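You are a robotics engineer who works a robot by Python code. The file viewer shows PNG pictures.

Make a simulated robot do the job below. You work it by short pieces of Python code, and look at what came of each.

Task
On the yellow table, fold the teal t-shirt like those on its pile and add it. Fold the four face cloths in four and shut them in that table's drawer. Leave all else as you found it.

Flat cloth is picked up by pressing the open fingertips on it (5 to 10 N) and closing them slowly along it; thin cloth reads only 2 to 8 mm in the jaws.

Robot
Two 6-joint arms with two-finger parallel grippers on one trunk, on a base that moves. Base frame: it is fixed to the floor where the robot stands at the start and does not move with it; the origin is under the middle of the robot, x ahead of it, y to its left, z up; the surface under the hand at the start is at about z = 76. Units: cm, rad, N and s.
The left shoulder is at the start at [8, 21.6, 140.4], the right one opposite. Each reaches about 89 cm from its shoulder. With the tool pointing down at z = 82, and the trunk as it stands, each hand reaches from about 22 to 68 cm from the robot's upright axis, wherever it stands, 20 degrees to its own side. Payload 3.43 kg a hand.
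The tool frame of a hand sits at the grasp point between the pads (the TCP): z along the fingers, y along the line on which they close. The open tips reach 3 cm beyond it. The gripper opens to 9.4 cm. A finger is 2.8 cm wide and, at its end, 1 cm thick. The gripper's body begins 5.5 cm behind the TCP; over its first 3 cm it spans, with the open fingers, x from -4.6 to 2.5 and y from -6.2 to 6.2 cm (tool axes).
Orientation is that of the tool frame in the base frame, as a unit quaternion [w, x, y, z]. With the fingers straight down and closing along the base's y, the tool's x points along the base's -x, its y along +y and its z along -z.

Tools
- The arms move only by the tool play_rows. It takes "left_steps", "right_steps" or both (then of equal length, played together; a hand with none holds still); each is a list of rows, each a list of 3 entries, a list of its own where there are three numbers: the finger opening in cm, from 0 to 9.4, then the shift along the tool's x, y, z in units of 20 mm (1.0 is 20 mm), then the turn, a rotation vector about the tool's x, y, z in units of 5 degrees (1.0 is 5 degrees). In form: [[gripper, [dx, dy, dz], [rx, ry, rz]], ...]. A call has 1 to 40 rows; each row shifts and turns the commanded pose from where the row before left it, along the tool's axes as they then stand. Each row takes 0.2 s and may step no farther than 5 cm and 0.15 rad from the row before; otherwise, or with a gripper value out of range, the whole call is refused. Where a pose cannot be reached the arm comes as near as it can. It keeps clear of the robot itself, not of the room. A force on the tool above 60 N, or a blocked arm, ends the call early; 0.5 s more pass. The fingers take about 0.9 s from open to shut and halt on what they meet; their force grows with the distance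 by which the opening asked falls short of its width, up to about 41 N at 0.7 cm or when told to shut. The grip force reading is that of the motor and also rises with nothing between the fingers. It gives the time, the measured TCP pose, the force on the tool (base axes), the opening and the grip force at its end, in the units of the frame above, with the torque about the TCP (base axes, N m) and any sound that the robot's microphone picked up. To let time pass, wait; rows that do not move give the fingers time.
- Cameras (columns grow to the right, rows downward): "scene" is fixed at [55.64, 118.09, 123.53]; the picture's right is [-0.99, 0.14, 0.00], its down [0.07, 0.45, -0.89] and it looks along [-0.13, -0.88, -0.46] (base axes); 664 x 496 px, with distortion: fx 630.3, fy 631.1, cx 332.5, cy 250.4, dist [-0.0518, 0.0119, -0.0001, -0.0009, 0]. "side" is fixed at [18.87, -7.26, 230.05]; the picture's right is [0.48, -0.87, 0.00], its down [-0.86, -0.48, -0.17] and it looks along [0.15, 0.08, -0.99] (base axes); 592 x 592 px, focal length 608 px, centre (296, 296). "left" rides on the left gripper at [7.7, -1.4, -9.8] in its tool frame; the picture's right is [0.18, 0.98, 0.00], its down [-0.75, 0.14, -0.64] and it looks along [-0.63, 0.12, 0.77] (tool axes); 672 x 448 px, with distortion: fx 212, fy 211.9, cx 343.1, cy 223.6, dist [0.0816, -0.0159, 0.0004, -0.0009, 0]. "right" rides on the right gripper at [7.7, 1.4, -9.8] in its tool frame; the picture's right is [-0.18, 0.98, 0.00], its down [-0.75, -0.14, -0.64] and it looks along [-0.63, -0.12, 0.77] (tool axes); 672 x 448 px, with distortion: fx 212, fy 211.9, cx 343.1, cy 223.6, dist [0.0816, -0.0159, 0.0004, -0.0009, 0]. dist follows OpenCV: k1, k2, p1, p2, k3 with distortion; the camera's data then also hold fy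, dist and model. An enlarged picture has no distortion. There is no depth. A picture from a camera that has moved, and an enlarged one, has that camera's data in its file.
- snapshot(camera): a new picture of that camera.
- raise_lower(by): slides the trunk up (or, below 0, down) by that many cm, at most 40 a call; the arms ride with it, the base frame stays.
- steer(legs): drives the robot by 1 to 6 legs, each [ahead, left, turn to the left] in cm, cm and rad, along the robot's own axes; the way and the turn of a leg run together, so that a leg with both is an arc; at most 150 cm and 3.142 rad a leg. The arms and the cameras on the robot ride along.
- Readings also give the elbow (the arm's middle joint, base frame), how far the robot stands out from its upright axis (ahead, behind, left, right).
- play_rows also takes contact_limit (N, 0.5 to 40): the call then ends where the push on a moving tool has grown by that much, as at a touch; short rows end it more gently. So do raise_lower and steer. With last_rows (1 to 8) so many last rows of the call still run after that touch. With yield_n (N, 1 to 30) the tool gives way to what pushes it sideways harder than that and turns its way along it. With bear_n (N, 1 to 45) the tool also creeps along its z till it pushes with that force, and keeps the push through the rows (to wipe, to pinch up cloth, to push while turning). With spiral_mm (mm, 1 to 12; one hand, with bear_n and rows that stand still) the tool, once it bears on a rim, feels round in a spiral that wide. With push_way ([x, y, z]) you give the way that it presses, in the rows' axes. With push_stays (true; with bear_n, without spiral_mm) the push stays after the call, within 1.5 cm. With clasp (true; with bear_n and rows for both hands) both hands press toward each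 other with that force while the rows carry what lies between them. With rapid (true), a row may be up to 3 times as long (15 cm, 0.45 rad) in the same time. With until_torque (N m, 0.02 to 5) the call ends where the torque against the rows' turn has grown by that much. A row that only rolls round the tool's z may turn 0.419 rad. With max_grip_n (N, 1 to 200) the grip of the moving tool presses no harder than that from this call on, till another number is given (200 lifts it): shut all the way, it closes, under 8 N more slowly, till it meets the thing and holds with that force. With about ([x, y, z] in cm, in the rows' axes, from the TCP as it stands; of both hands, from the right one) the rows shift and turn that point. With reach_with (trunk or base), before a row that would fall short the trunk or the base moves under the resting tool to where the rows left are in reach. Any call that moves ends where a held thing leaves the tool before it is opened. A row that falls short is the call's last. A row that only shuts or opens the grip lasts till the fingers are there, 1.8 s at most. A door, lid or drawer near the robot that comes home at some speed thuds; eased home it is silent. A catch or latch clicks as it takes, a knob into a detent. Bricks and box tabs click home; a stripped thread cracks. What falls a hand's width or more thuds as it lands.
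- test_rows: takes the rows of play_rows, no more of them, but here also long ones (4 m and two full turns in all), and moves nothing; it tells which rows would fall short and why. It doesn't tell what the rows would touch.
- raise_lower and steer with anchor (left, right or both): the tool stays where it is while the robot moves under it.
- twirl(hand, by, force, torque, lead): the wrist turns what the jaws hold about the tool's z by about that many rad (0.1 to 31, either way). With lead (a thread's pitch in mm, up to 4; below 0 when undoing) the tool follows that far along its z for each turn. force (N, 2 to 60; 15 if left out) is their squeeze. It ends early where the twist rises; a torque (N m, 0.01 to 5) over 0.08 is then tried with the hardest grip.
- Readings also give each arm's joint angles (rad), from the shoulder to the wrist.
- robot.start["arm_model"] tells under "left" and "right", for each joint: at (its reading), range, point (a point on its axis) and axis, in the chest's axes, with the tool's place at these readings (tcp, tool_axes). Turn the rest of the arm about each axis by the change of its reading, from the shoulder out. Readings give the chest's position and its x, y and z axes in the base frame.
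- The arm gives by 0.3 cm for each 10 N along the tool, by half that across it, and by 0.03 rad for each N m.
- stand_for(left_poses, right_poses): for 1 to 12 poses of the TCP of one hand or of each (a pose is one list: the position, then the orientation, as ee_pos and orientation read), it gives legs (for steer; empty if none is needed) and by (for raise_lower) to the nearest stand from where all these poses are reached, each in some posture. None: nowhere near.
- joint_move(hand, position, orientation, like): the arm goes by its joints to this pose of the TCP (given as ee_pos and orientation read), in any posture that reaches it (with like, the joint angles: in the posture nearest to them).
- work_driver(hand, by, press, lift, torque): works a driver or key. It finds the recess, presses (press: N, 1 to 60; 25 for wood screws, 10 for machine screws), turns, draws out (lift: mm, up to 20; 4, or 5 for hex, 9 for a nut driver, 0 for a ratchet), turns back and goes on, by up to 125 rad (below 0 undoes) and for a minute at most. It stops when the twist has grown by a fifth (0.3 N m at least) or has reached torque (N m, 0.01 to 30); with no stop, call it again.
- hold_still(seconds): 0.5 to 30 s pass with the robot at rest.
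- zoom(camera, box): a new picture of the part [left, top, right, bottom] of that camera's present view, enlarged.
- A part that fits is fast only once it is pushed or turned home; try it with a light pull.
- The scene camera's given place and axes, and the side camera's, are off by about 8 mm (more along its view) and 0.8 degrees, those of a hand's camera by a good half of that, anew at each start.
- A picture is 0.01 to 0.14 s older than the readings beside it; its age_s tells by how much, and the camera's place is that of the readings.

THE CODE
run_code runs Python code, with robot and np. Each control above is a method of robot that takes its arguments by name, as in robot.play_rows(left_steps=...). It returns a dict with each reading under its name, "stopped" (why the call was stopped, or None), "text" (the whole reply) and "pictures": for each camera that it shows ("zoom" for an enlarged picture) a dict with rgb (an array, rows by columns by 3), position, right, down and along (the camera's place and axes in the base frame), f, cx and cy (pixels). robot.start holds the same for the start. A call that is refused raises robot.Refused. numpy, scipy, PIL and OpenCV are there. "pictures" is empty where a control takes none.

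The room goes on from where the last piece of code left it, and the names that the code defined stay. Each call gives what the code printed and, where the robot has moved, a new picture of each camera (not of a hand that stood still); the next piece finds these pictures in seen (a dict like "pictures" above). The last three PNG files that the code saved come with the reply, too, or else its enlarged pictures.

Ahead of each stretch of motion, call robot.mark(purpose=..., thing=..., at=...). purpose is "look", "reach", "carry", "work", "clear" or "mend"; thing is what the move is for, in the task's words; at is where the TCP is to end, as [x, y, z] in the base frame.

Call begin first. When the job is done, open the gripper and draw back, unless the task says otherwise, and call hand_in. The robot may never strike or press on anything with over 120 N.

Request:
begin()

```text
The code runs in /workdir/runs/start0.
time_s: 0.0
left_ee_pos: [30.94, 38.26, 89.4]
left_orientation: [0.001, -0.001, 1.0, 0.0]
left_contact_force: [0.0, 0.0, 0.0]
left_moment: [0.0, 0.0, 0.0]
left_gripper_width: 9.39
left_finger_force: 0.1
left_joint angles: [0.63, -0.187, 0.0, 2.056, 0.0, -1.868, -0.628]
left_elbow: [5.5, 19.7, 104.1]
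right_ee_pos: [53.1, 1.94, 97.48]
right_orientation: [0.0, 0.0, 1.0, 0.0]
right_contact_force: [0.0, 0.0, 0.0]
right_moment: [0.0, 0.0, 0.0]
right_gripper_width: 9.39
right_finger_force: 0.0
right_joint angles: [-0.48, 0.476, 0.0, 1.466, 0.0, -1.943, 0.48]
right_elbow: [25.6, -12.4, 109.9]
trunk travel left (down, up): [-73.6, 10.4]
robot x, y, heading: [-0.22, -0.08, -0.0]
stands out: [58.0, 33.0, 44.0, 31.0]
chest position: [0.03, 0.01, 140.42]
chest axes: [[1.0, 0.0, -0.0002], [0.0, 1.0, -0.0001], [0.0002, 0.0001, 1.0]]
at 0 s; pictures: scene, right, left, side
```

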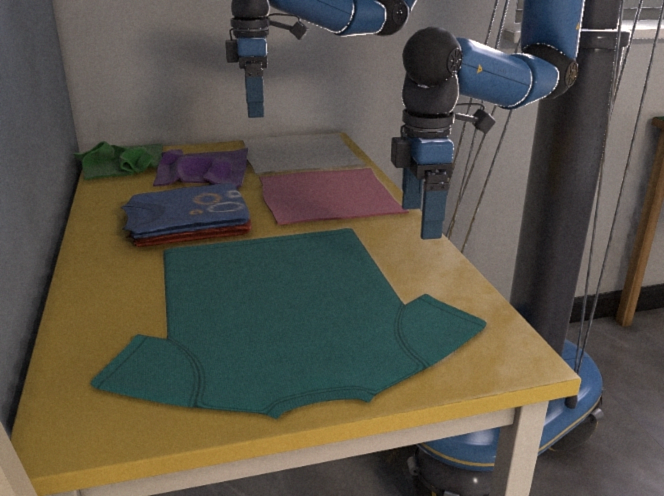

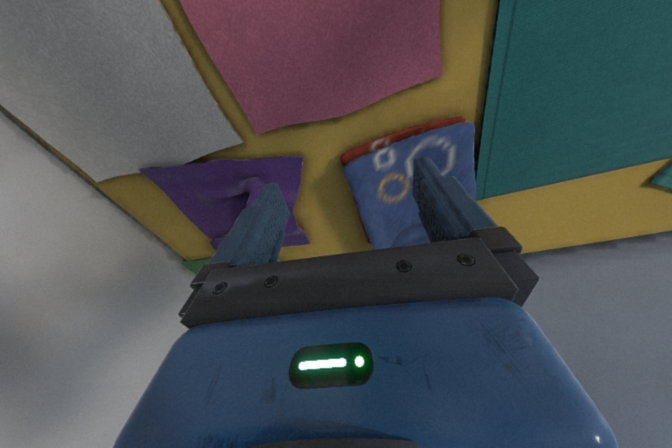

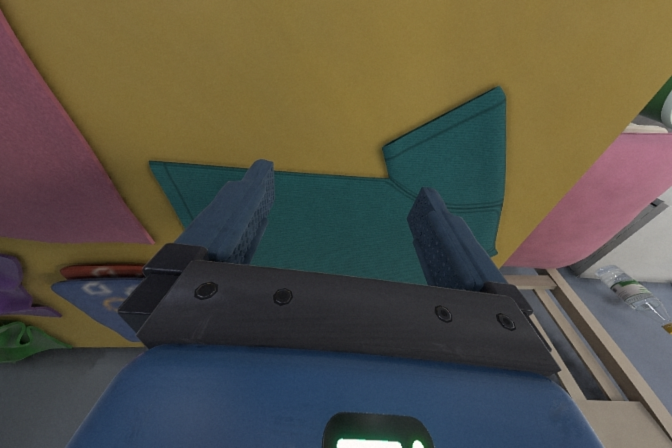

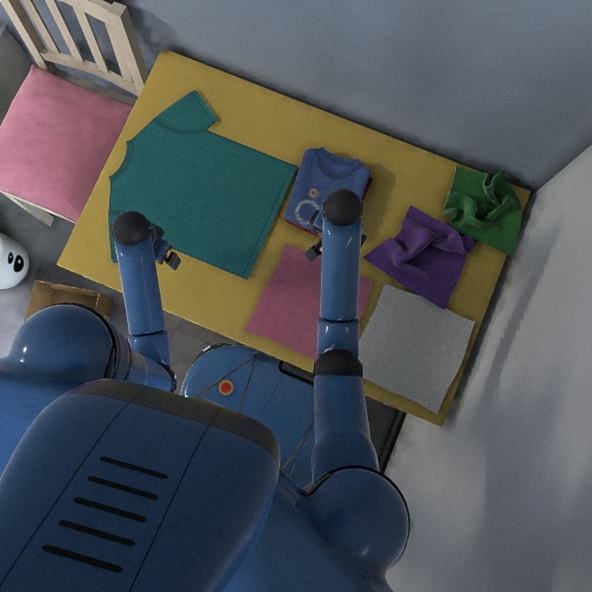

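```python
import numpy as np, cv2
from PIL import Image
print(robot.start.keys())
for k,p in robot.start['pictures'].items():
    print(k,{a:b for a,b in p.items() if a!='rgb'})
print(robot.start['arm_model'])
def proj(p,P):
    P=np.asarray(P,float); d=P-np.array(p['position'])
    x=d@np.array(p['right']);y=d@np.array(p['down']);z=d@np.array(p['along'])
    z=np.where(z<1e-3,np.nan,z)
    x=x/z;y=y/z
    if 'dist' in p and p['dist'] is not None:
        k1,k2,p1,p2,k3=p['dist'];r2=x*x+y*y
        s=1+k1*r2+k2*r2*r2+k3*r2**3
        s=np.where(r2>4.5,np.nan,s)
        x,y=x*s+2*p1*x*y+p2*(r2+2*x*x), y*s+p1*(r2+2*y*y)+2*p2*x*y
    return np.stack([p['cx']+p['f']*x,p['cy']+p.get('fy',p['f'])*y],-1)
def ray(p,uv):
    K=np.array([[p['f'],0,p['cx']],[0,p.get('fy',p['f']),p['cy']],[0,0,1.]])
    D=np.array(p['dist'],float) if p.get('dist') is not None else np.zeros(5)
    n=cv2.undistortPointsIter(np.array([[uv]],float),K,D,None,None,(cv2.TERM_CRITERIA_COUNT|cv2.TERM_CRITERIA_EPS,100,1e-9))[0,0]
    d=n[0]*np.array(p['right'])+n[1]*np.array(p['down'])+np.array(p['along'])
    return np.array(p['position'],float),d/np.linalg.norm(d)
def hit(p,uv,z=76.):
    o,d=ray(p,uv);return o+d*(z-o[2])/d[2]
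def plan(p,x0,x1,y0,y1,z=76.,s=8,grid=10,gain=1.0):
    # up=+x, left=+y
    xs=np.arange(x1,x0,-1/s);ys=np.arange(y1,y0,-1/s)
    X,Y=np.meshgrid(xs,ys,indexing='ij')
    uv=proj(p,np.stack([X,Y,np.full_like(X,z)],-1))
    uv=np.nan_to_num(uv,nan=-10).astype(np.float32)
    im=cv2.remap(np.ascontiguousarray(p['rgb']),uv[...,0],uv[...,1],cv2.INTER_CUBIC)
    im=np.clip(im*float(gain),0,255).astype(np.uint8)
    if grid:
        ov=im.copy()
        for x in np.arange(np.ceil(x0/grid)*grid,x1,grid):
            r=int(round((x1-x)*s));cv2.line(ov,(0,r),(im.shape[1],r),(255,255,255),1)
        for y in np.arange(np.ceil(y0/grid)*grid,y1,grid):
            c=int(round((y1-y)*s));cv2.line(ov,(c,0),(c,im.shape[0]),(255,255,255),1)
        im=cv2.addWeighted(ov,0.3,im,0.7,0)
        for x in np.arange(np.ceil(x0/grid)*grid,x1,grid):
            cv2.putText(im,'%g'%x,(2,int((x1-x)*s)-2),0,0.4,(255,255,255),1)
        for y in np.arange(np.ceil(y0/grid)*grid,y1,grid):
            cv2.putText(im,'%g'%y,(int((y1-y)*s)+2,12),0,0.4,(255,255,255),1)
    return im
def save(im,n): Image.fromarray(im).save(n)
P0=robot.start['pictures']
save(plan(P0['side'],0,100,-80,80,s=7,gain=1.3),'side_plan.png')
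save(plan(P0['scene'],0,100,-80,80,s=7,gain=1.3),'scene_plan.png')
z=robot.zoom(camera='scene',box=[100,165,280,265])
save(z['pictures']['zoom']['rgb'],'z1.png')
print({a:b for a,b in z['pictures']['zoom'].items() if a!='rgb'}, z['pictures']['zoom']['rgb'].shape)
```

```text
dict_keys(['stopped', 'text', 'time_s', 'left_ee_pos', 'left_orientation', 'left_contact_force', 'left_moment', 'left_gripper_width', 'left_finger_force', 'left_joint angles', 'left_elbow', 'right_ee_pos', 'right_orientation', 'right_contact_force', 'right_moment', 'right_gripper_width', 'right_finger_force', 'right_joint angles', 'right_elbow', 'trunk travel left (down, up)', 'robot x, y, heading', 'stands out', 'chest position', 'chest axes', 'pictures', 'arm_model'])
scene {'position': array([ 55.64, 118.09, 123.53]), 'right': array([-0.9896,  0.1439,  0.    ]), 'down': array([ 0.0661,  0.4549, -0.8881]), 'along': array([-0.1278, -0.8789, -0.4597]), 'f': 630.3, 'cx': 332.5, 'cy': 250.4, 'fy': 631.1, 'dist': array([-0.0518,  0.0119, -0.0001, -0.0009,  0.    ]), 'model': 'radial', 'age_s': 0.037}
right {'position': array([ 45.4 ,   3.43, 107.38]), 'right': array([ 1.845e-01,  9.828e-01, -9.000e-04]), 'down': array([ 0.7535, -0.1409,  0.6421]), 'along': array([ 0.6311, -0.1192, -0.7666]), 'f': 212.0, 'cx': 343.1, 'cy': 223.6, 'fy': 211.9, 'dist': array([ 0.0816, -0.0159,  0.0004, -0.0009,  0.    ]), 'model': 'radial', 'age_s': 0.042}
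left {'position': array([23.35, 36.84, 99.24]), 'right': array([-0.1846,  0.9828, -0.0012]), 'down': array([0.7525, 0.142 , 0.643 ]), 'along': array([ 0.6321,  0.1178, -0.7659]), 'f': 212.0, 'cx': 343.1, 'cy': 223.6, 'fy': 211.9, 'dist': array([ 0.0816, -0.0159,  0.0004, -0.0009,  0.    ]), 'model': 'radial', 'age_s': 0.034}
side {'position': array([ 18.87,  -7.26, 230.05]), 'right': array([ 0.4847, -0.8747,  0.    ]), 'down': array([-0.8624, -0.4779, -0.1671]), 'along': array([ 0.1462,  0.081 , -0.9859]), 'f': 608.5, 'cx': 296.0, 'cy': 296.0, 'age_s': 0.024}
{'left': {'at': [0.62989, -0.18745, 0.0, 2.05635, 0.00087, -1.86768, -0.62867], 'range': [[-1.8675, 1.8675], [-1.15192, 2.16421], [0.0, 0.0], [0.03491, 2.56563], [-2.86234, 2.86234], [-2.00713, 2.00713], [-3.00197, 3.00197]], 'point': [[7.97, 21.55, 10.21], [7.97, 21.55, 0.02], [6.34, 20.36, -10.66], [5.46, 19.72, -36.28], [14.19, 26.08, -36.83], [30.87, 38.24, -30.48], [30.88, 38.24, -37.48]], 'axis': [[-0.0002, -0.0001, 1.0], [0.589, -0.8081, 0.0], [0.0, 0.0, 0.0], [0.589, -0.8081, 0.0], [-0.7724, -0.563, -0.2939], [0.5888, -0.8083, 0.0009], [-0.0017, -0.0001, 1.0]], 'slides': [False, False, False, False, False, False, False], 'tcp': [30.91, 38.24, -50.98], 'tool_axes': [[-1.0, -0.0009, -0.0017], [-0.0009, 1.0, 0.0001], [0.0017, 0.0001, -1.0]]}, 'right': {'at': [-0.48049, 0.47613, 0.0, 1.46625, 0.0, -1.94203, 0.48066], 'range': [[-1.8675, 1.8675], [-1.15192, 2.16421], [0.0, 0.0], [0.03491, 2.56563], [-2.86234, 2.86234], [-2.00713, 2.00713], [-3.00197, 3.00197]], 'point': [[7.97, -21.57, 10.21], [7.97, -21.57, 0.02], [12.39, -19.27, -9.64], [25.63, -12.37, -30.49], [35.21, -7.38, -30.25], [53.06, 1.92, -22.4], [53.06, 1.92, -29.4]], 'axis': [[0.0002, 0.0001, -1.0], [0.4622, -0.8868, 0.0], [0.0, 0.0, 0.0], [0.4622,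 -0.8868, 0.0], [0.8262, 0.4306, 0.3633], [0.4622, -0.8868, 0.0001], [0.0006, 0.0002, -1.0]], 'slides': [False, False, False, False, False, False, False], 'tcp': [53.07, 1.93, -42.9], 'tool_axes': [[-1.0, 0.0001, -0.0006], [0.0001, 1.0, 0.0002], [0.0006, 0.0002, -1.0]]}}
{'position': array([ 55.64, 118.09, 123.53]), 'right': array([-0.9896,  0.1439,  0.    ]), 'down': array([ 0.0661,  0.4549, -0.8881]), 'along': array([-0.1278, -0.8789, -0.4597]), 'f': 2304.8, 'cx': 856.0, 'cy': 379.1, 'age_s': 0.037} (498, 664, 3)
at 0 s; pictures: side_plan.png, scene_plan.png, z1.png
```

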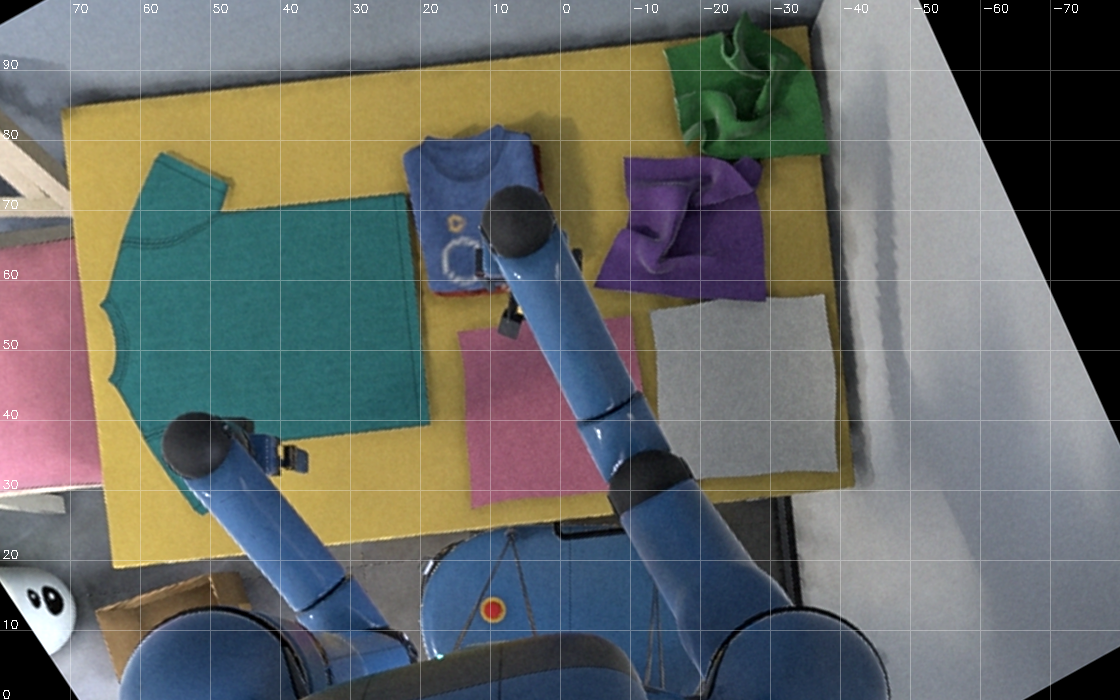

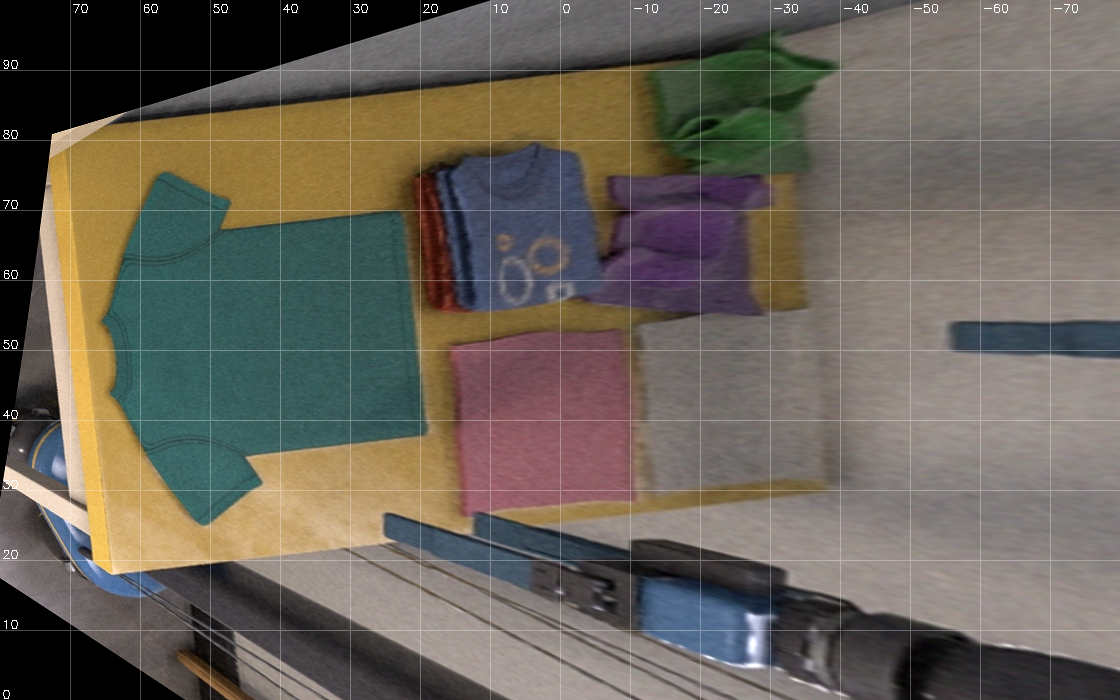

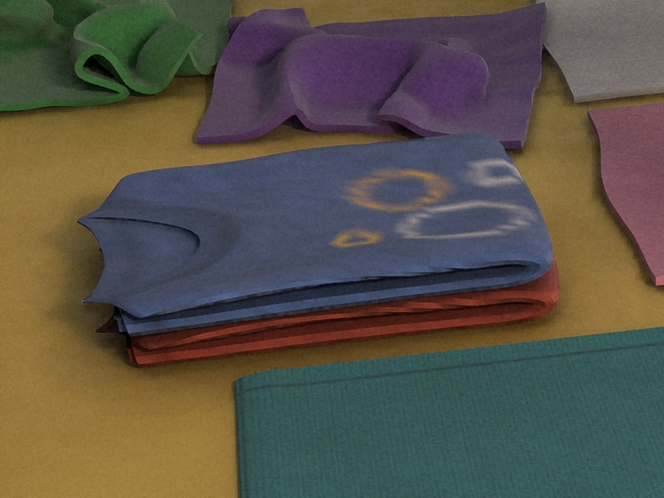

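```python
def zoom(cam,box,n=None,gain=1.3):
    z=robot.zoom(camera=cam,box=box)['pictures']['zoom']
    if n: save(np.clip(z['rgb']*gain,0,255).astype(np.uint8),n)
    return z
zp=zoom('side',[270,135,390,255],'z1.png')
zs=zoom('side',[80,70,320,310],'z2.png')
zc=zoom('side',[355,150,545,340],'z3.png')
```

```text
at 0 s; pictures: z1.png, z2.png, z3.png
```

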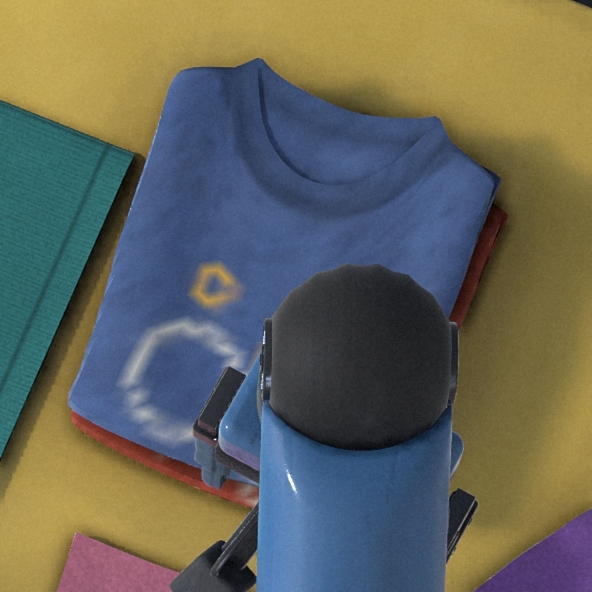

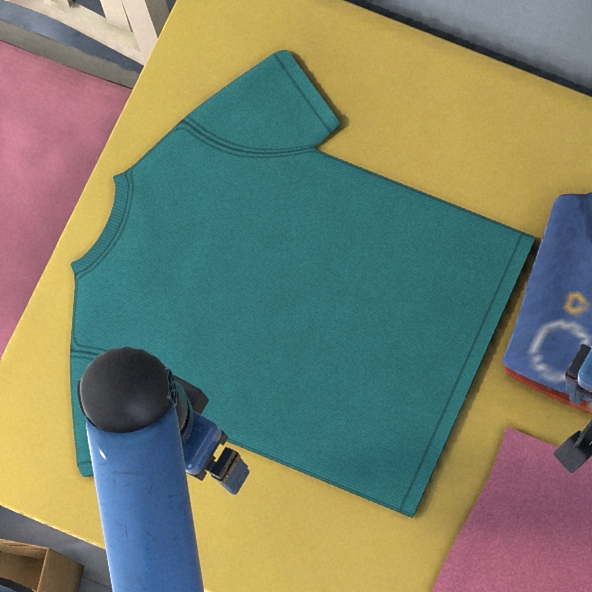

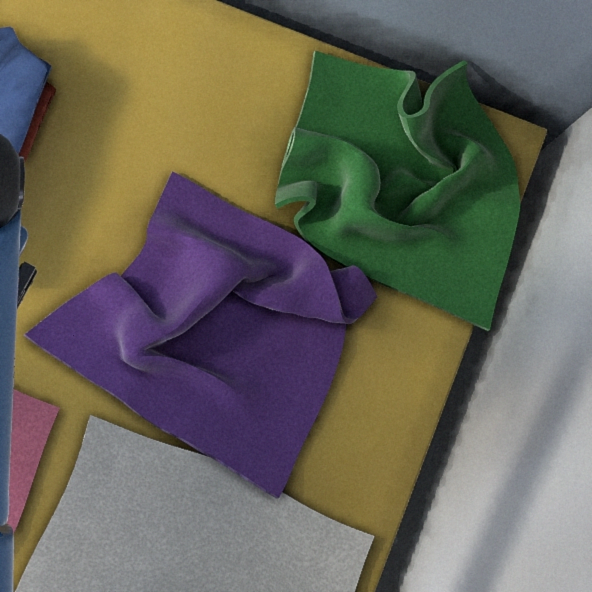

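```python
z=zoom('scene',[115,175,195,255],'z1.png',1.6)
z=zoom('scene',[60,120,280,220],'z2.png',1.6)
z=zoom('side',[170,290,460,480],'z3.png',1.6)
```

```text
at 0 s; pictures: z1.png, z2.png, z3.png
```

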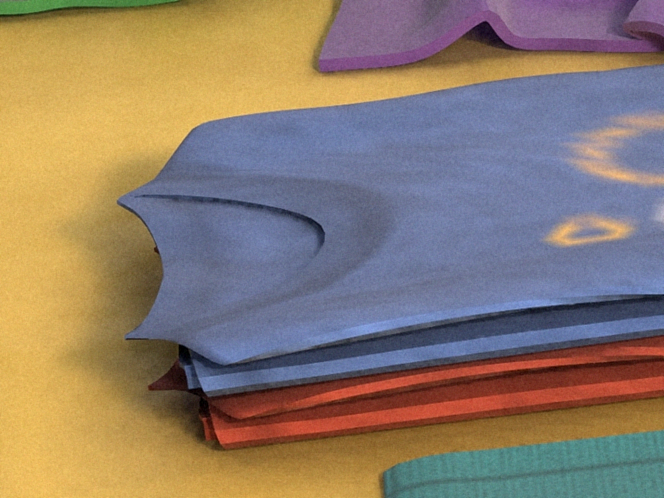

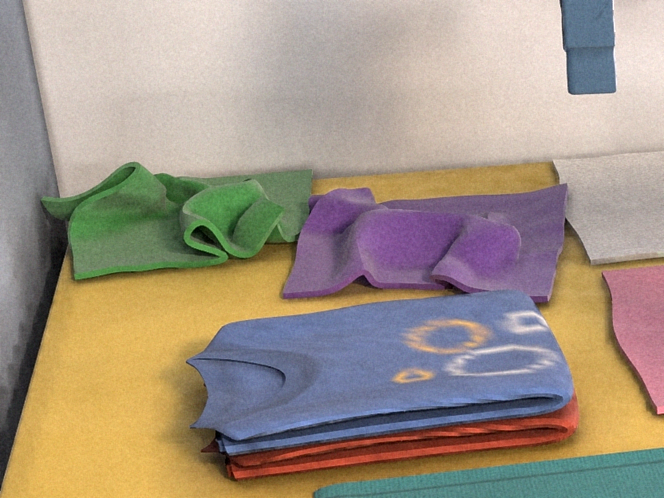

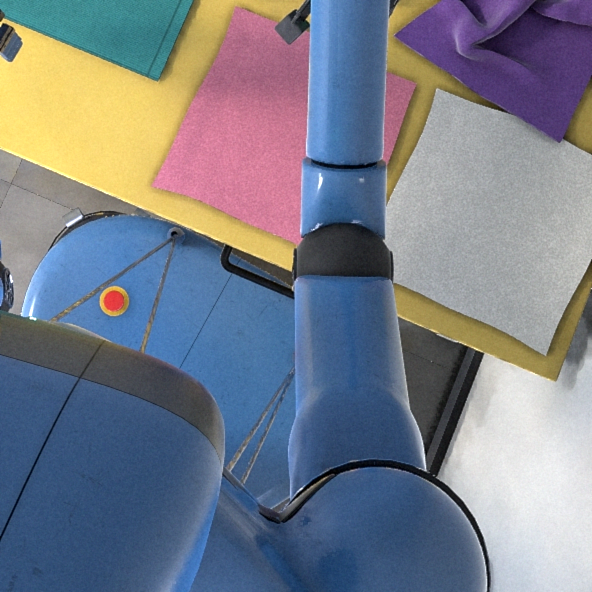

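```python
z=zoom('scene',[240,350,400,440],'z1.png',1.8)
zl=robot.snapshot(camera='left')['pictures']['left']
a=plan(P0['left'],15,100,-45,75,s=7,gain=1.4)
b=plan(P0['right'],15,100,-45,75,s=7,gain=1.4)
save(a,'z2.png');save(b,'z3.png')
```

```text
at 0 s; pictures: z1.png, z2.png, z3.png
```

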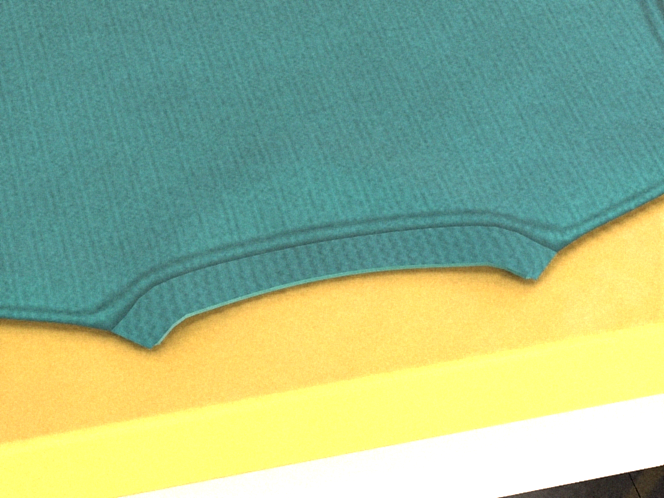

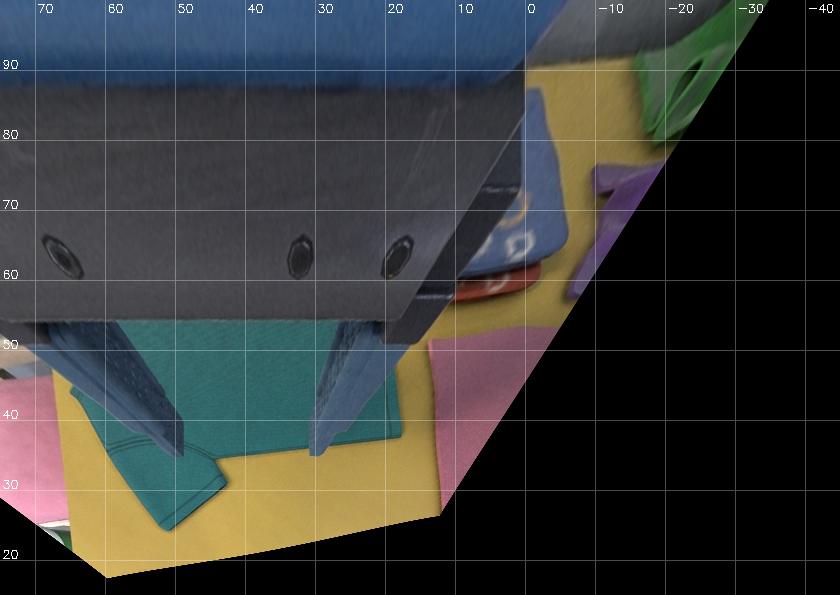

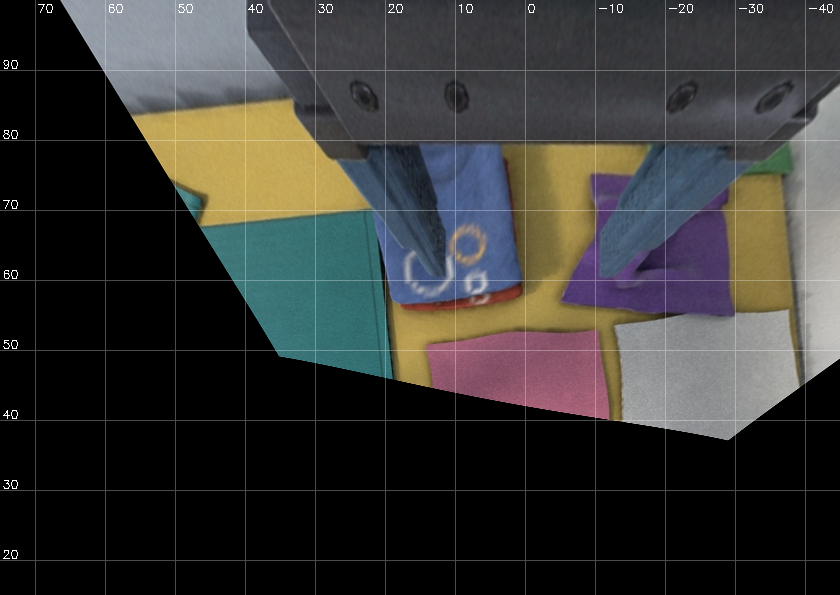

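```python
from scipy.spatial.transform import Rotation as Rot
from scipy.optimize import least_squares
def yel(im):
    f=im.astype(float)+1
    v=(np.minimum(f[...,0],f[...,1]*1.25)-f[...,2])/(f.sum(-1)/3)
    return v
def patch(p,c,r,s=10,z=76.3): return plan(p,c[0]-r,c[0]+r,c[1]-r,c[1]+r,z=z,s=s,grid=0)
# rough places in the scene plan
F={'hemN':(38,19),'hemF':(70,22.7),'cuffN1':(31,42.6),'cuffN2':(25,50.8),'armN':(34.8,45),'cuffF1':(71.2,47.2),'cuffF2':(75.4,56.7),'armF':(67.3,48.5),
'colN':(44,64.3),'colF':(54,65.5),'pk1':(26.4,13.9),'pk2':(50.7,15.6),'pk3':(52.8,-8.5),'gr1':(53.6,-11.2),'gr2':(56,-35),'pu1':(56.8,-3.2),'pu2':(74.8,-7),'gr3':(31.5,-35.5)}
rows=[]
for k,c in F.items():
    col=[]
    for cam in ['scene','side','left','right']:
        im=plan(P0[cam],c[0]-4,c[0]+4,c[1]-4,c[1]+4,z=76.3,s=16,grid=0,gain=1.4)[:128,:128].copy()
        for t in range(0,128,16):
            cv2.line(im,(t,0),(t,3),(255,255,255));cv2.line(im,(0,t),(3,t),(255,255,255))
        cv2.putText(im,k,(4,124),0,0.4,(255,255,255))
        col.append(im)
    rows.append(np.vstack(col))
save(np.hstack(rows[:9]),'z1.png');save(np.hstack(rows[9:]),'z2.png')
```

```text
at 0 s; pictures: z1.png, z2.png
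```

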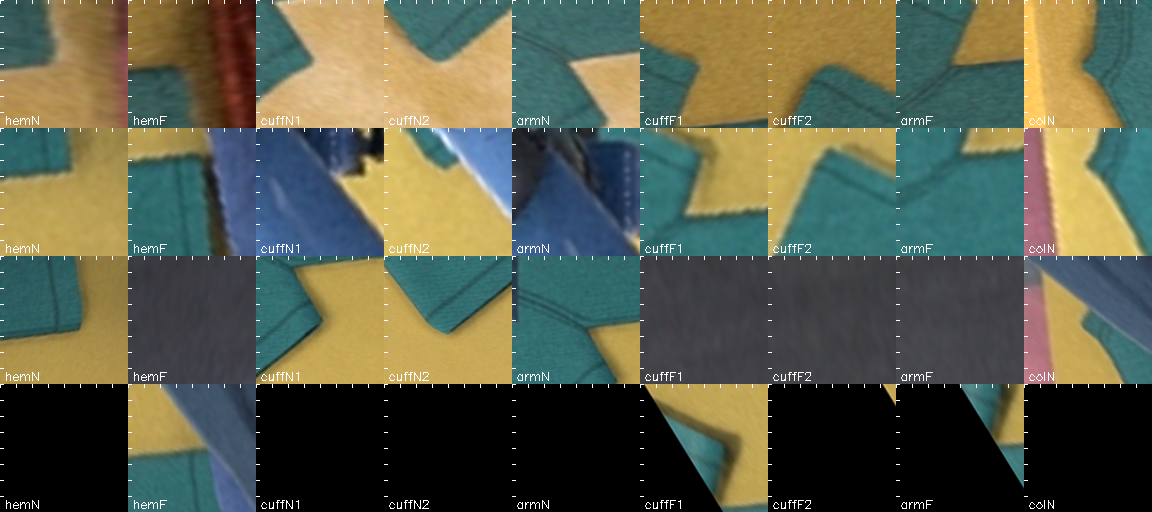

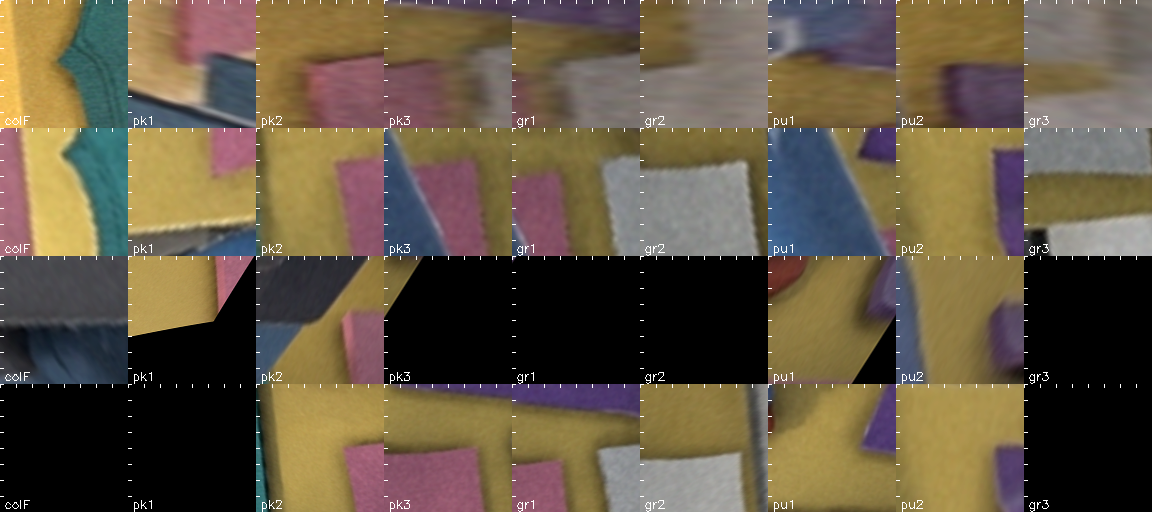

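```python
OB={'hemN':dict(scene=(53,64),side=(71,44),left=(81,73)),
'hemF':dict(scene=(52,66),side=(75,27)),
'cuffN1':dict(scene=(58,63),left=(67,66)),
'cuffN2':dict(scene=(56,62),side=(63,40),left=(62,77)),
'armN':dict(scene=(58,62),left=(76,72)),
'cuffF1':dict(scene=(58,64),side=(62,24),right=(85,59)),
'cuffF2':dict(scene=(60,64),side=(62,19)),
'armF':dict(scene=(57,65),side=(66,25)),
'colN':dict(scene=(61,67),side=(63,39),left=(59,68)),
'colF':dict(scene=(58,60),side=(61,26)),
'pk1':dict(scene=(59,63),side=(85,48)),
'pk2':dict(scene=(64,63),side=(79,34),left=(94,56),right=(89,63)),
'pk3':dict(scene=(56,61),side=(92,32),right=(93,64)),
'gr1':dict(scene=(53,62),side=(91,32),right=(86,66)),
'gr2':dict(side=(106,33),right=(100,69)),
'pu1':dict(side=(91,29),right=(94,65)),
'pu2':dict(scene=(62,64),side=(97,21),right=(99,62))}
obs=[]
for k,d in OB.items():
    c=F[k]
    for cam,(u,v) in d.items():
        obs.append((k,cam,P0[cam],proj(P0[cam],[c[0]+4-v/16,c[1]+4-u/16,76.3])))
CAMS=['scene','side','left','right']
COR={c:np.zeros(6) for c in CAMS}
def fix(p,cam,cor=None):
    c=COR[cam] if cor is None else cor
    q=dict(p);A=np.array([p['right'],p['down'],p['along']]).T
    q['position']=np.array(p['position'])+A@c[:3]
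    B=A@Rot.from_rotvec(c[3:]).as_matrix()
    q['right'],q['down'],q['along']=B.T
    return q
keys=list(OB)
known=[]  # (cam,p,uv,xyz,sigma)
ZT=[76.0,0.5]
def solve():
    def res(x):
        cor={c:x[6*i:6*i+6] for i,c in enumerate(CAMS)};zt=x[24];pts=x[25:].reshape(-1,2);r=[]
        for k,cam,p,uv in obs:
            P=np.r_[pts[keys.index(k)],zt+(0.3 if k[:2] not in('pk','gr','pu') else 0.5)]
            r+=list((proj(fix(p,cam,cor[cam]),P)-uv)/0.8)
        for cam,p,uv,P,sg in known:
            r+=list((proj(fix(p,cam,cor[cam]),P)-uv)/sg)
        for c in CAMS:
            k=1 if c in('scene','side') else 0.55
            r+=list(cor[c]/(k*np.array([.5,.5,.9,.009,.009,.009])))
        r.append((zt-ZT[0])/ZT[1])
        return np.array(r)
    x0=np.r_[np.zeros(24),76,np.array([F[k] for k in keys]).ravel()]
    s=least_squares(res,x0)
    for i,c in enumerate(CAMS): COR[c]=s.x[6*i:6*i+6];print(c,COR[c].round(4))
    print('zt',s.x[24],'rms',np.sqrt(np.mean(s.fun**2)))
    return {k:v for k,v in zip(keys,s.x[25:].reshape(-1,2))},s
PT,s=solve()
for k,v in PT.items(): print(k,v.round(1))
save(plan(fix(P0['side'],'side'),10,100,-50,80,s=9,z=76.3,gain=1.3,grid=5),'z1.png')
save(plan(fix(P0['scene'],'scene'),10,100,-50,80,s=9,z=76.3,gain=1.3,grid=5),'z2.png')
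```

```text
scene [-0.1492 -0.2346 -0.8484  0.0043  0.0031  0.0015]
side [ 0.0197  0.1624  0.5394 -0.0105 -0.0056  0.001 ]
left [-6.440e-02 -1.648e-01  4.964e-01  2.000e-04 -2.000e-03  7.000e-04]
right [ 6.070e-02  1.106e-01 -4.994e-01  1.000e-04  2.100e-03 -3.400e-03]
zt 75.97519304025246 rms 0.5162241276082665
hemN [37.4 18.2]
hemF [70.1 21.7]
cuffN1 [30.8 42.2]
cuffN2 [24.4 50.6]
armN [34.3 44.1]
cuffF1 [71.5 46.7]
cuffF2 [75.8 56.2]
armF [67.4 47.9]
colN [43.6 63.9]
colF [54.3 65.3]
pk1 [25.6 12.5]
pk2 [50.5 14.3]
pk3 [ 52.7 -10.3]
gr1 [ 53.4 -12.7]
gr2 [ 55.7 -37.5]
pu1 [56.7 -5. ]
pu2 [75.  -9.1]
at 0 s; pictures: z1.png, z2.png
```

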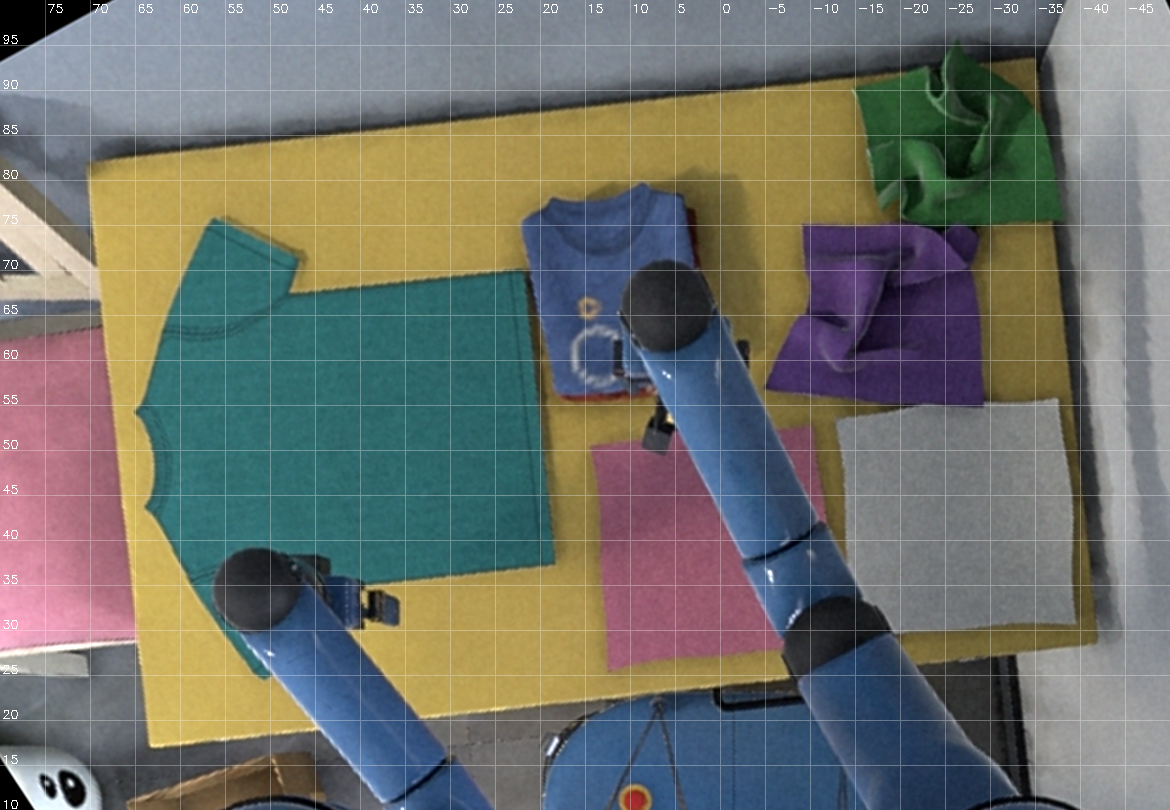

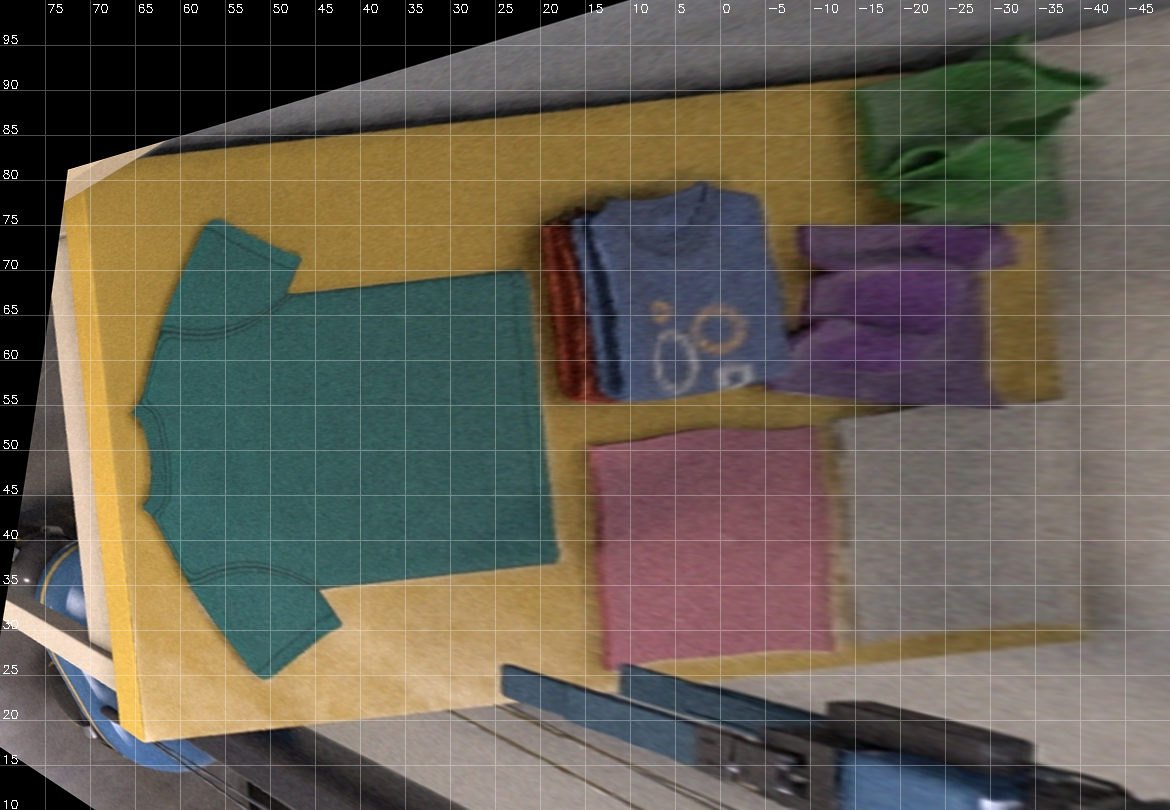

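```python
def tri(*pu):
    A=np.zeros((3,3));b=np.zeros(3)
    for p,uv in pu:
        o,d=ray(p,uv);M=np.eye(3)-np.outer(d,d);A+=M;b+=M@o
    X=np.linalg.solve(A,b)
    return X,[float(np.linalg.norm(np.cross(X-ray(p,uv)[0],ray(p,uv)[1]))) for p,uv in pu]
zp_=fix(zp,'side'); zs_=fix(zoom('scene',[100,165,280,265]),'scene')
for n,a,b in [('collarL',(260,58),(82,301)),('collarR',(438,117),(77,219)),('shL',(178,70),(140,318)),('shR',(500,178),(128,175)),('ring',(213,285),(356,238)),('foldL',(70,405),(553,262))]:
    X,e=tri((zp_,a),(zs_,b));print(n,X.round(1),np.round(e,2))
print('red bottom', hit(zs_,(135,365),76).round(1),hit(zs_,(556,318),76.3).round(1))
save(plan(fix(P0['side'],'side'),-30,70,-60,120,s=6,z=15,gain=1.3,grid=10),'z1.png')
z=zoom('scene',[400,300,664,496],'z2.png',1.8)
z=zoom('scene',[380,130,480,250],'z3.png',1.8)
```

```text
collarL [77.1 18.  78.8] [0.06 0.06]
collarR [78.7  8.2 78.9] [0.05 0.05]
shL [74.1 21.4 79.3] [0.17 0.17]
shR [76.9  3.8 79.4] [0.24 0.24]
ring [64.8 14.1 79.5] [0.05 0.05]
foldL [55.5 17.5 79.1] [0.15 0.15]
red bottom [74.9 19.4 76. ] [55.4 17.9 76.3]
at 0 s; pictures: z1.png, z2.png, z3.png
```

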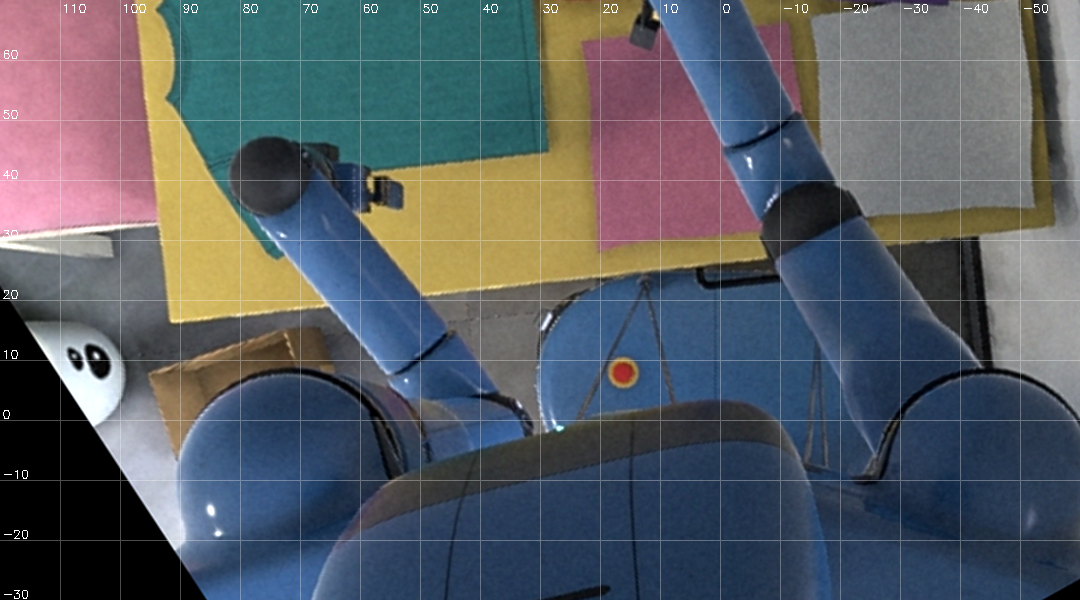

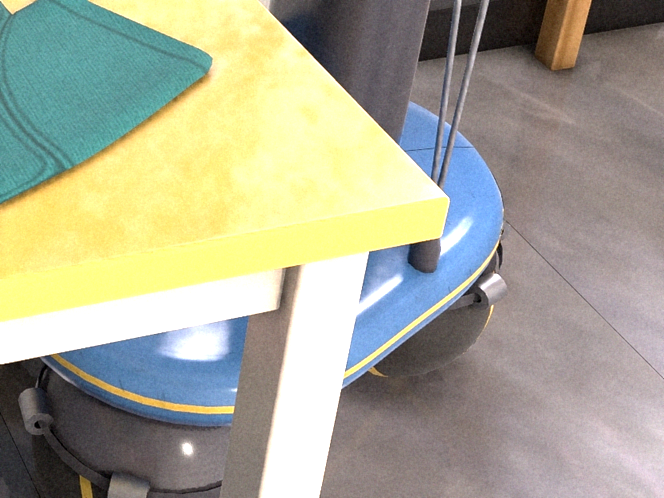

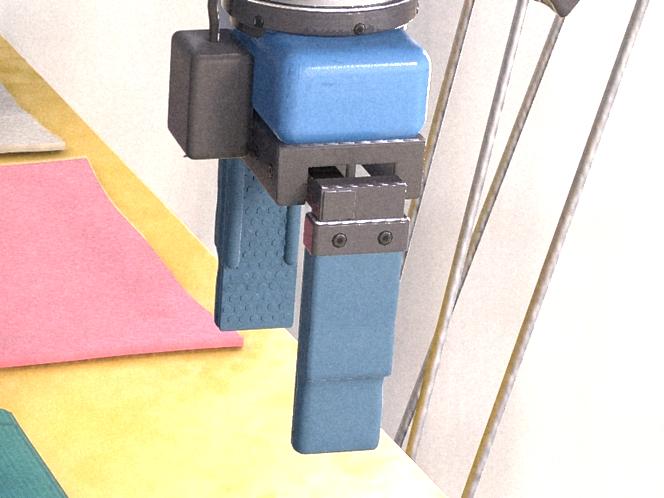

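```python
SC=fix(P0['scene'],'scene');SD=fix(P0['side'],'side')
def hity(p,uv,y):
    o,d=ray(p,uv);return o+d*(y-o[1])/d[1]
for uv in [(443,232),(497,0),(505,0),(452,232),(520,50)]:
    print(uv,[hity(SC,uv,y).round(1) for y in (12,5,-10)])
print('mast',[hity(SC,uv,0).round(1) for uv in [(515,280),(575,280),(535,120),(603,120)]])
print('leg',[hit(SC,uv,z).round(1) for uv,z in [((548,401),73.5),((519,407),73.5),((580,378),76),((580,393),73.5)]])
AM=robot.start['arm_model']
JI=[0,1,3,4,5,6]
def rodr(a,t):
    K=np.array([[0,-a[2],a[1]],[a[2],0,-a[0]],[-a[1],a[0],0]]);return np.eye(3)+np.sin(t)*K+(1-np.cos(t))*K@K
def fk(h,q):
    m=AM[h];R=np.eye(3);t=np.zeros(3);pts=[]
    for j,qq in zip(JI,q):
        a=np.array(m['axis'][j]);p=np.array(m['point'][j]);pts.append(R@p+t)
        Rj=rodr(a/np.linalg.norm(a),qq-m['at'][j]);t=R@(p-Rj@p)+t;R=R@Rj
    return R@np.array(m['tcp'])+t,R@np.array(m['tool_axes']).T,np.array(pts)
def Rz(a): return rodr(np.array([0,0,1.]),a)
def ik(h,p,R,stand,q0=None):
    bx,by,th,cz=stand;C=Rz(th);o=np.array([bx,by,cz]);pc=C.T@(np.array(p)-o);Rc=C.T@R
    rg=np.array([AM[h]['range'][j] for j in JI])
    def r(q):
        a,B,_=fk(h,q);return np.r_[a-pc,30*Rot.from_matrix(B.T@Rc).as_rotvec()]
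    best=None
    starts=[q0] if q0 is not None else [np.array([0,0.4,1.4,0,-1.6,w]) for w in (-1.5,1.5)]
    for s0 in starts:
        s=least_squares(r,np.clip(s0,rg[:,0]+1e-4,rg[:,1]-1e-4),bounds=(rg[:,0],rg[:,1]),xtol=1e-5,ftol=1e-5)
        if best is None or s.cost<best.cost-1e-4: best=s
    a,B,pts=fk(h,best.x)
    return best.x,np.linalg.norm(best.fun),(pts@C.T+o)
R0=np.diag([-1.,1,-1])
def ori(yaw,lean=0,leandir=0):
    # yaw deg about z from the default; fingers then point toward azimuth leandir by lean deg
    a=np.radians(leandir);ax=np.array([np.sin(a),-np.cos(a),0])
    return rodr(ax,np.radians(lean))@Rz(np.radians(yaw))@R0
print(ori(0,30,0)[:,2])
for h in('left','right'):
    a,B,pts=fk(h,[AM[h]['at'][j] for j in JI]);print(np.linalg.norm(pts[2]-pts[1]),np.linalg.norm(pts[4]-pts[2]),np.linalg.norm(a-pts[4]))
print(robot.start['text'])
```

```text
(443, 232) [array([18.1, 12. , 71.3]), array([15.7,  5. , 67.8]), array([ 10.4, -10. ,  60.4])]
(497, 0) [array([ 12.1,  12. , 113.8]), array([  9.2,   5. , 113.2]), array([  3.1, -10. , 111.7])]
(505, 0) [array([ 10.7,  12. , 113.8]), array([  7.7,   5. , 113.2]), array([  1.4, -10. , 111.7])]
(452, 232) [array([16.3, 12. , 71.1]), array([13.7,  5. , 67.7]), array([  8.1, -10. ,  60.2])]
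(520, 50) [array([  6.9,  12. , 105.6]), array([  3.7,   5. , 104.4]), array([ -3.2, -10. , 101.8])]
mast [array([-4.6,  0. , 51.7]), array([-19.9,   0. ,  50.4]), array([-3.8, -0. , 89.5]), array([-19.1,   0. ,  89. ])]
leg [array([21.4, 64.3, 73.5]), array([25.3, 64.7, 73.5]), array([17.4, 63.6, 76. ]), array([16.8, 63.5, 73.5])]
[ 0.5        0.        -0.8660254]
36.43266391577756 31.973403009376405 20.500039024353097
36.43316758120271 31.96962777387313 20.500004878048202
time_s: 0.0
left_ee_pos: [30.94, 38.26, 89.4]
left_orientation: [0.001, -0.001, 1.0, 0.0]
left_contact_force: [0.0, 0.0, 0.0]
left_moment: [0.0, 0.0, 0.0]
left_gripper_width: 9.39
left_finger_force: 0.1
left_joint angles: [0.63, -0.187, 0.0, 2.056, 0.0, -1.868, -0.628]
left_elbow: [5.5, 19.7, 104.1]
right_ee_pos: [53.1, 1.94, 97.48]
right_orientation: [0.0, 0.0, 1.0, 0.0]
right_contact_force: [0.0, 0.0, 0.0]
right_moment: [0.0, 0.0, 0.0]
right_gripper_width: 9.39
right_finger_force: 0.0
right_joint angles: [-0.48, 0.476, 0.0, 1.466, 0.0, -1.943, 0.48]
right_elbow: [25.6, -12.4, 109.9]
trunk travel left (down, up): [-73.6, 10.4]
robot x, y, heading: [-0.22, -0.08, -0.0]
stands out: [58.0, 33.0, 44.0, 31.0]
chest position: [0.03, 0.01, 140.42]
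chest axes: [[1.0, 0.0, -0.0002], [0.0, 1.0, -0.0001], [0.0002, 0.0001, 1.0]]
at 0 s; pictures: none, as the robot has not moved
```

```python
from scipy.interpolate import CubicSpline, PchipInterpolator
from scipy.spatial.transform import Slerp
S=dict(robot.start)
def upd(r,show=True):
    S.update({k:v for k,v in r.items() if k!='pictures'})
    if show:
        print('t',S['time_s'],'stop',r.get('stopped'),'base',S['robot x, y, heading'],'chest',S['chest position'])
        for h in('left','right'):
            print(' ',h,'tip',tip(h).round(2),'F',S[h+'_contact_force'],'w',S[h+'_gripper_width'],'gf',S[h+'_finger_force'],'q',S[h+'_joint angles'],'elb',S[h+'_elbow'])
        for l in r['text'].split('\n'):
            if not any(l.startswith(k) for k in('time_s','left_','right_','trunk travel','robot x','stands out','chest','at ')): print('  >',l)
    return r
def curR(h):
    w,x,y,z=S[h+'_orientation'];return Rot.from_quat([x,y,z,w]).as_matrix()
def tip(h): return np.array(S[h+'_ee_pos'])+3*curR(h)[:,2]
G={'left':9.4,'right':9.4}
def to_rows(h,seq):
    # seq of (tip position, R, grip)
    p=np.array(S[h+'_ee_pos'],float);R=curR(h);rows=[]
    for t,R2,g in seq:
        p2=np.array(t)-3*R2[:,2]
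        rows.append([float(np.clip(g,0,9.4)),(R.T@(p2-p)/2).tolist(),(Rot.from_matrix(R.T@R2).as_rotvec()/np.radians(5)).tolist()])
        p,R=p2,R2
    return rows
def curves(W,speed=3.5,wmax=0.13,nmin=3):
    # W: {hand:[(tip,R,grip),...]} same count each; one flowing path, eased at both ends
    full={h:[(tip(h),curR(h),G[h])]+[(np.array(a,float),b,c) for a,b,c in w] for h,w in W.items()}
    n=len(next(iter(full.values())))
    d=[max(max(np.linalg.norm(w[i+1][0]-w[i][0])/speed,Rot.from_matrix(w[i][1].T@w[i+1][1]).magnitude()/wmax,0.05) for w in full.values()) for i in range(n-1)]
    T=np.r_[0,np.cumsum(d)];N=max(nmin,int(np.ceil(T[-1]+2)))
    while True:
        v=np.minimum(1,np.minimum((np.arange(N)+.7)/2.2,(N-np.arange(N)-.3)/2.6));ts=np.minimum(np.cumsum(v)/v.sum()*T[-1],T[-1])
        out={}
        for h,w in full.items():
            P=PchipInterpolator(T,np.array([a[0] for a in w]))(ts)
            Rs=Slerp(T,Rot.from_matrix(np.array([a[1] for a in w])))(ts).as_matrix()
            g=np.interp(ts,T,[a[2] for a in w])
            # opening changes only in steps of 0.4 cm or more
            gg=[];last=G[h];fin=w[-1][2]
            for x in g:
                if abs(x-fin)<0.4 and abs(x-last)>0.05: x=fin;last=x
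                elif abs(x-last)>=0.4: last=x
                gg.append(last)
            out[h]=list(zip(P,Rs,gg))
        ok=all(np.linalg.norm(r[1])*2<4.9 and np.linalg.norm(r[2])*np.radians(5)<0.148 for h in out for r in to_rows(h,out[h]))
        if ok: return out
        N+=1
def test(Q):
    n=len(next(iter(Q.values())));st=int(np.ceil(n/40))
    r=robot.test_rows(**{h+'_steps':to_rows(h,q[::-1][::st][::-1]) for h,q in Q.items()});print(n,'rows:',r['text'][:900]);return r
def play(Q,show=True,**kw):
    n=len(next(iter(Q.values())))
    k=int(np.ceil(n/40));m=int(np.ceil(n/k))
    for i in range(0,n,m):
        r=robot.play_rows(**{h+'_steps':to_rows(h,q[i:i+m]) for h,q in Q.items()},**kw)
        upd(r,show and (i+m>=n or r['stopped']))
        for h,q in Q.items(): G[h]=q[i:i+m][-1][2]
        if r['stopped']: break
    return r
def go(W,speed=3.5,wmax=0.13,**kw): return play(curves(W,speed,wmax),**kw)
def drive(x,y,thdeg,**kw):
    bx,by,th=S['robot x, y, heading'];dth=np.radians(thdeg)-th
    d=Rz(-th)@np.array([x-bx,y-by,0])
    if abs(dth)>1e-3: d=Rz(-dth/2)@d*(dth/2)/np.sin(dth/2)
    return upd(robot.steer(legs=[[float(d[0]),float(d[1]),float(dth)]],**kw))
def snap(cam): return fix(robot.snapshot(camera=cam)['pictures'][cam],cam)
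O=np.array([53.75,19.95,0]);A_=np.radians(6.13);U=np.array([-np.sin(A_),np.cos(A_),0]);V=np.array([np.cos(A_),np.sin(A_),0]);Z=np.array([0,0,1.])
def sh(u,v,z): return O+u*U+v*V+z*Z
def uv_(P): P=np.r_[P[:2],0]-O;return np.array([P@U,P@V])
robot.mark(purpose='reach',thing='teal t-shirt',at=[28,61,89.4])
r=drive(1,22,6.2)
```

```text
t 2.4 stop None base [1.47, 21.88, 0.104] chest [1.24, 22.28, 140.42]
  left tip [27.84 63.57 86.34] F [-1.5, -0.9, 0.1] w 9.39 gf 0.0 q [0.63, -0.187, 0.0, 2.056, 0.0, -1.868, -0.628] elb [4.5, 42.3, 104.1]
  right tip [53.8  29.89 94.47] F [-0.5, -0.4, 1.5] w 9.39 gf 0.0 q [-0.48, 0.476, 0.0, 1.466, 0.0, -1.943, 0.48] elb [28.1, 12.6, 109.9]
at 2 s; pictures: scene, right, left, side
```

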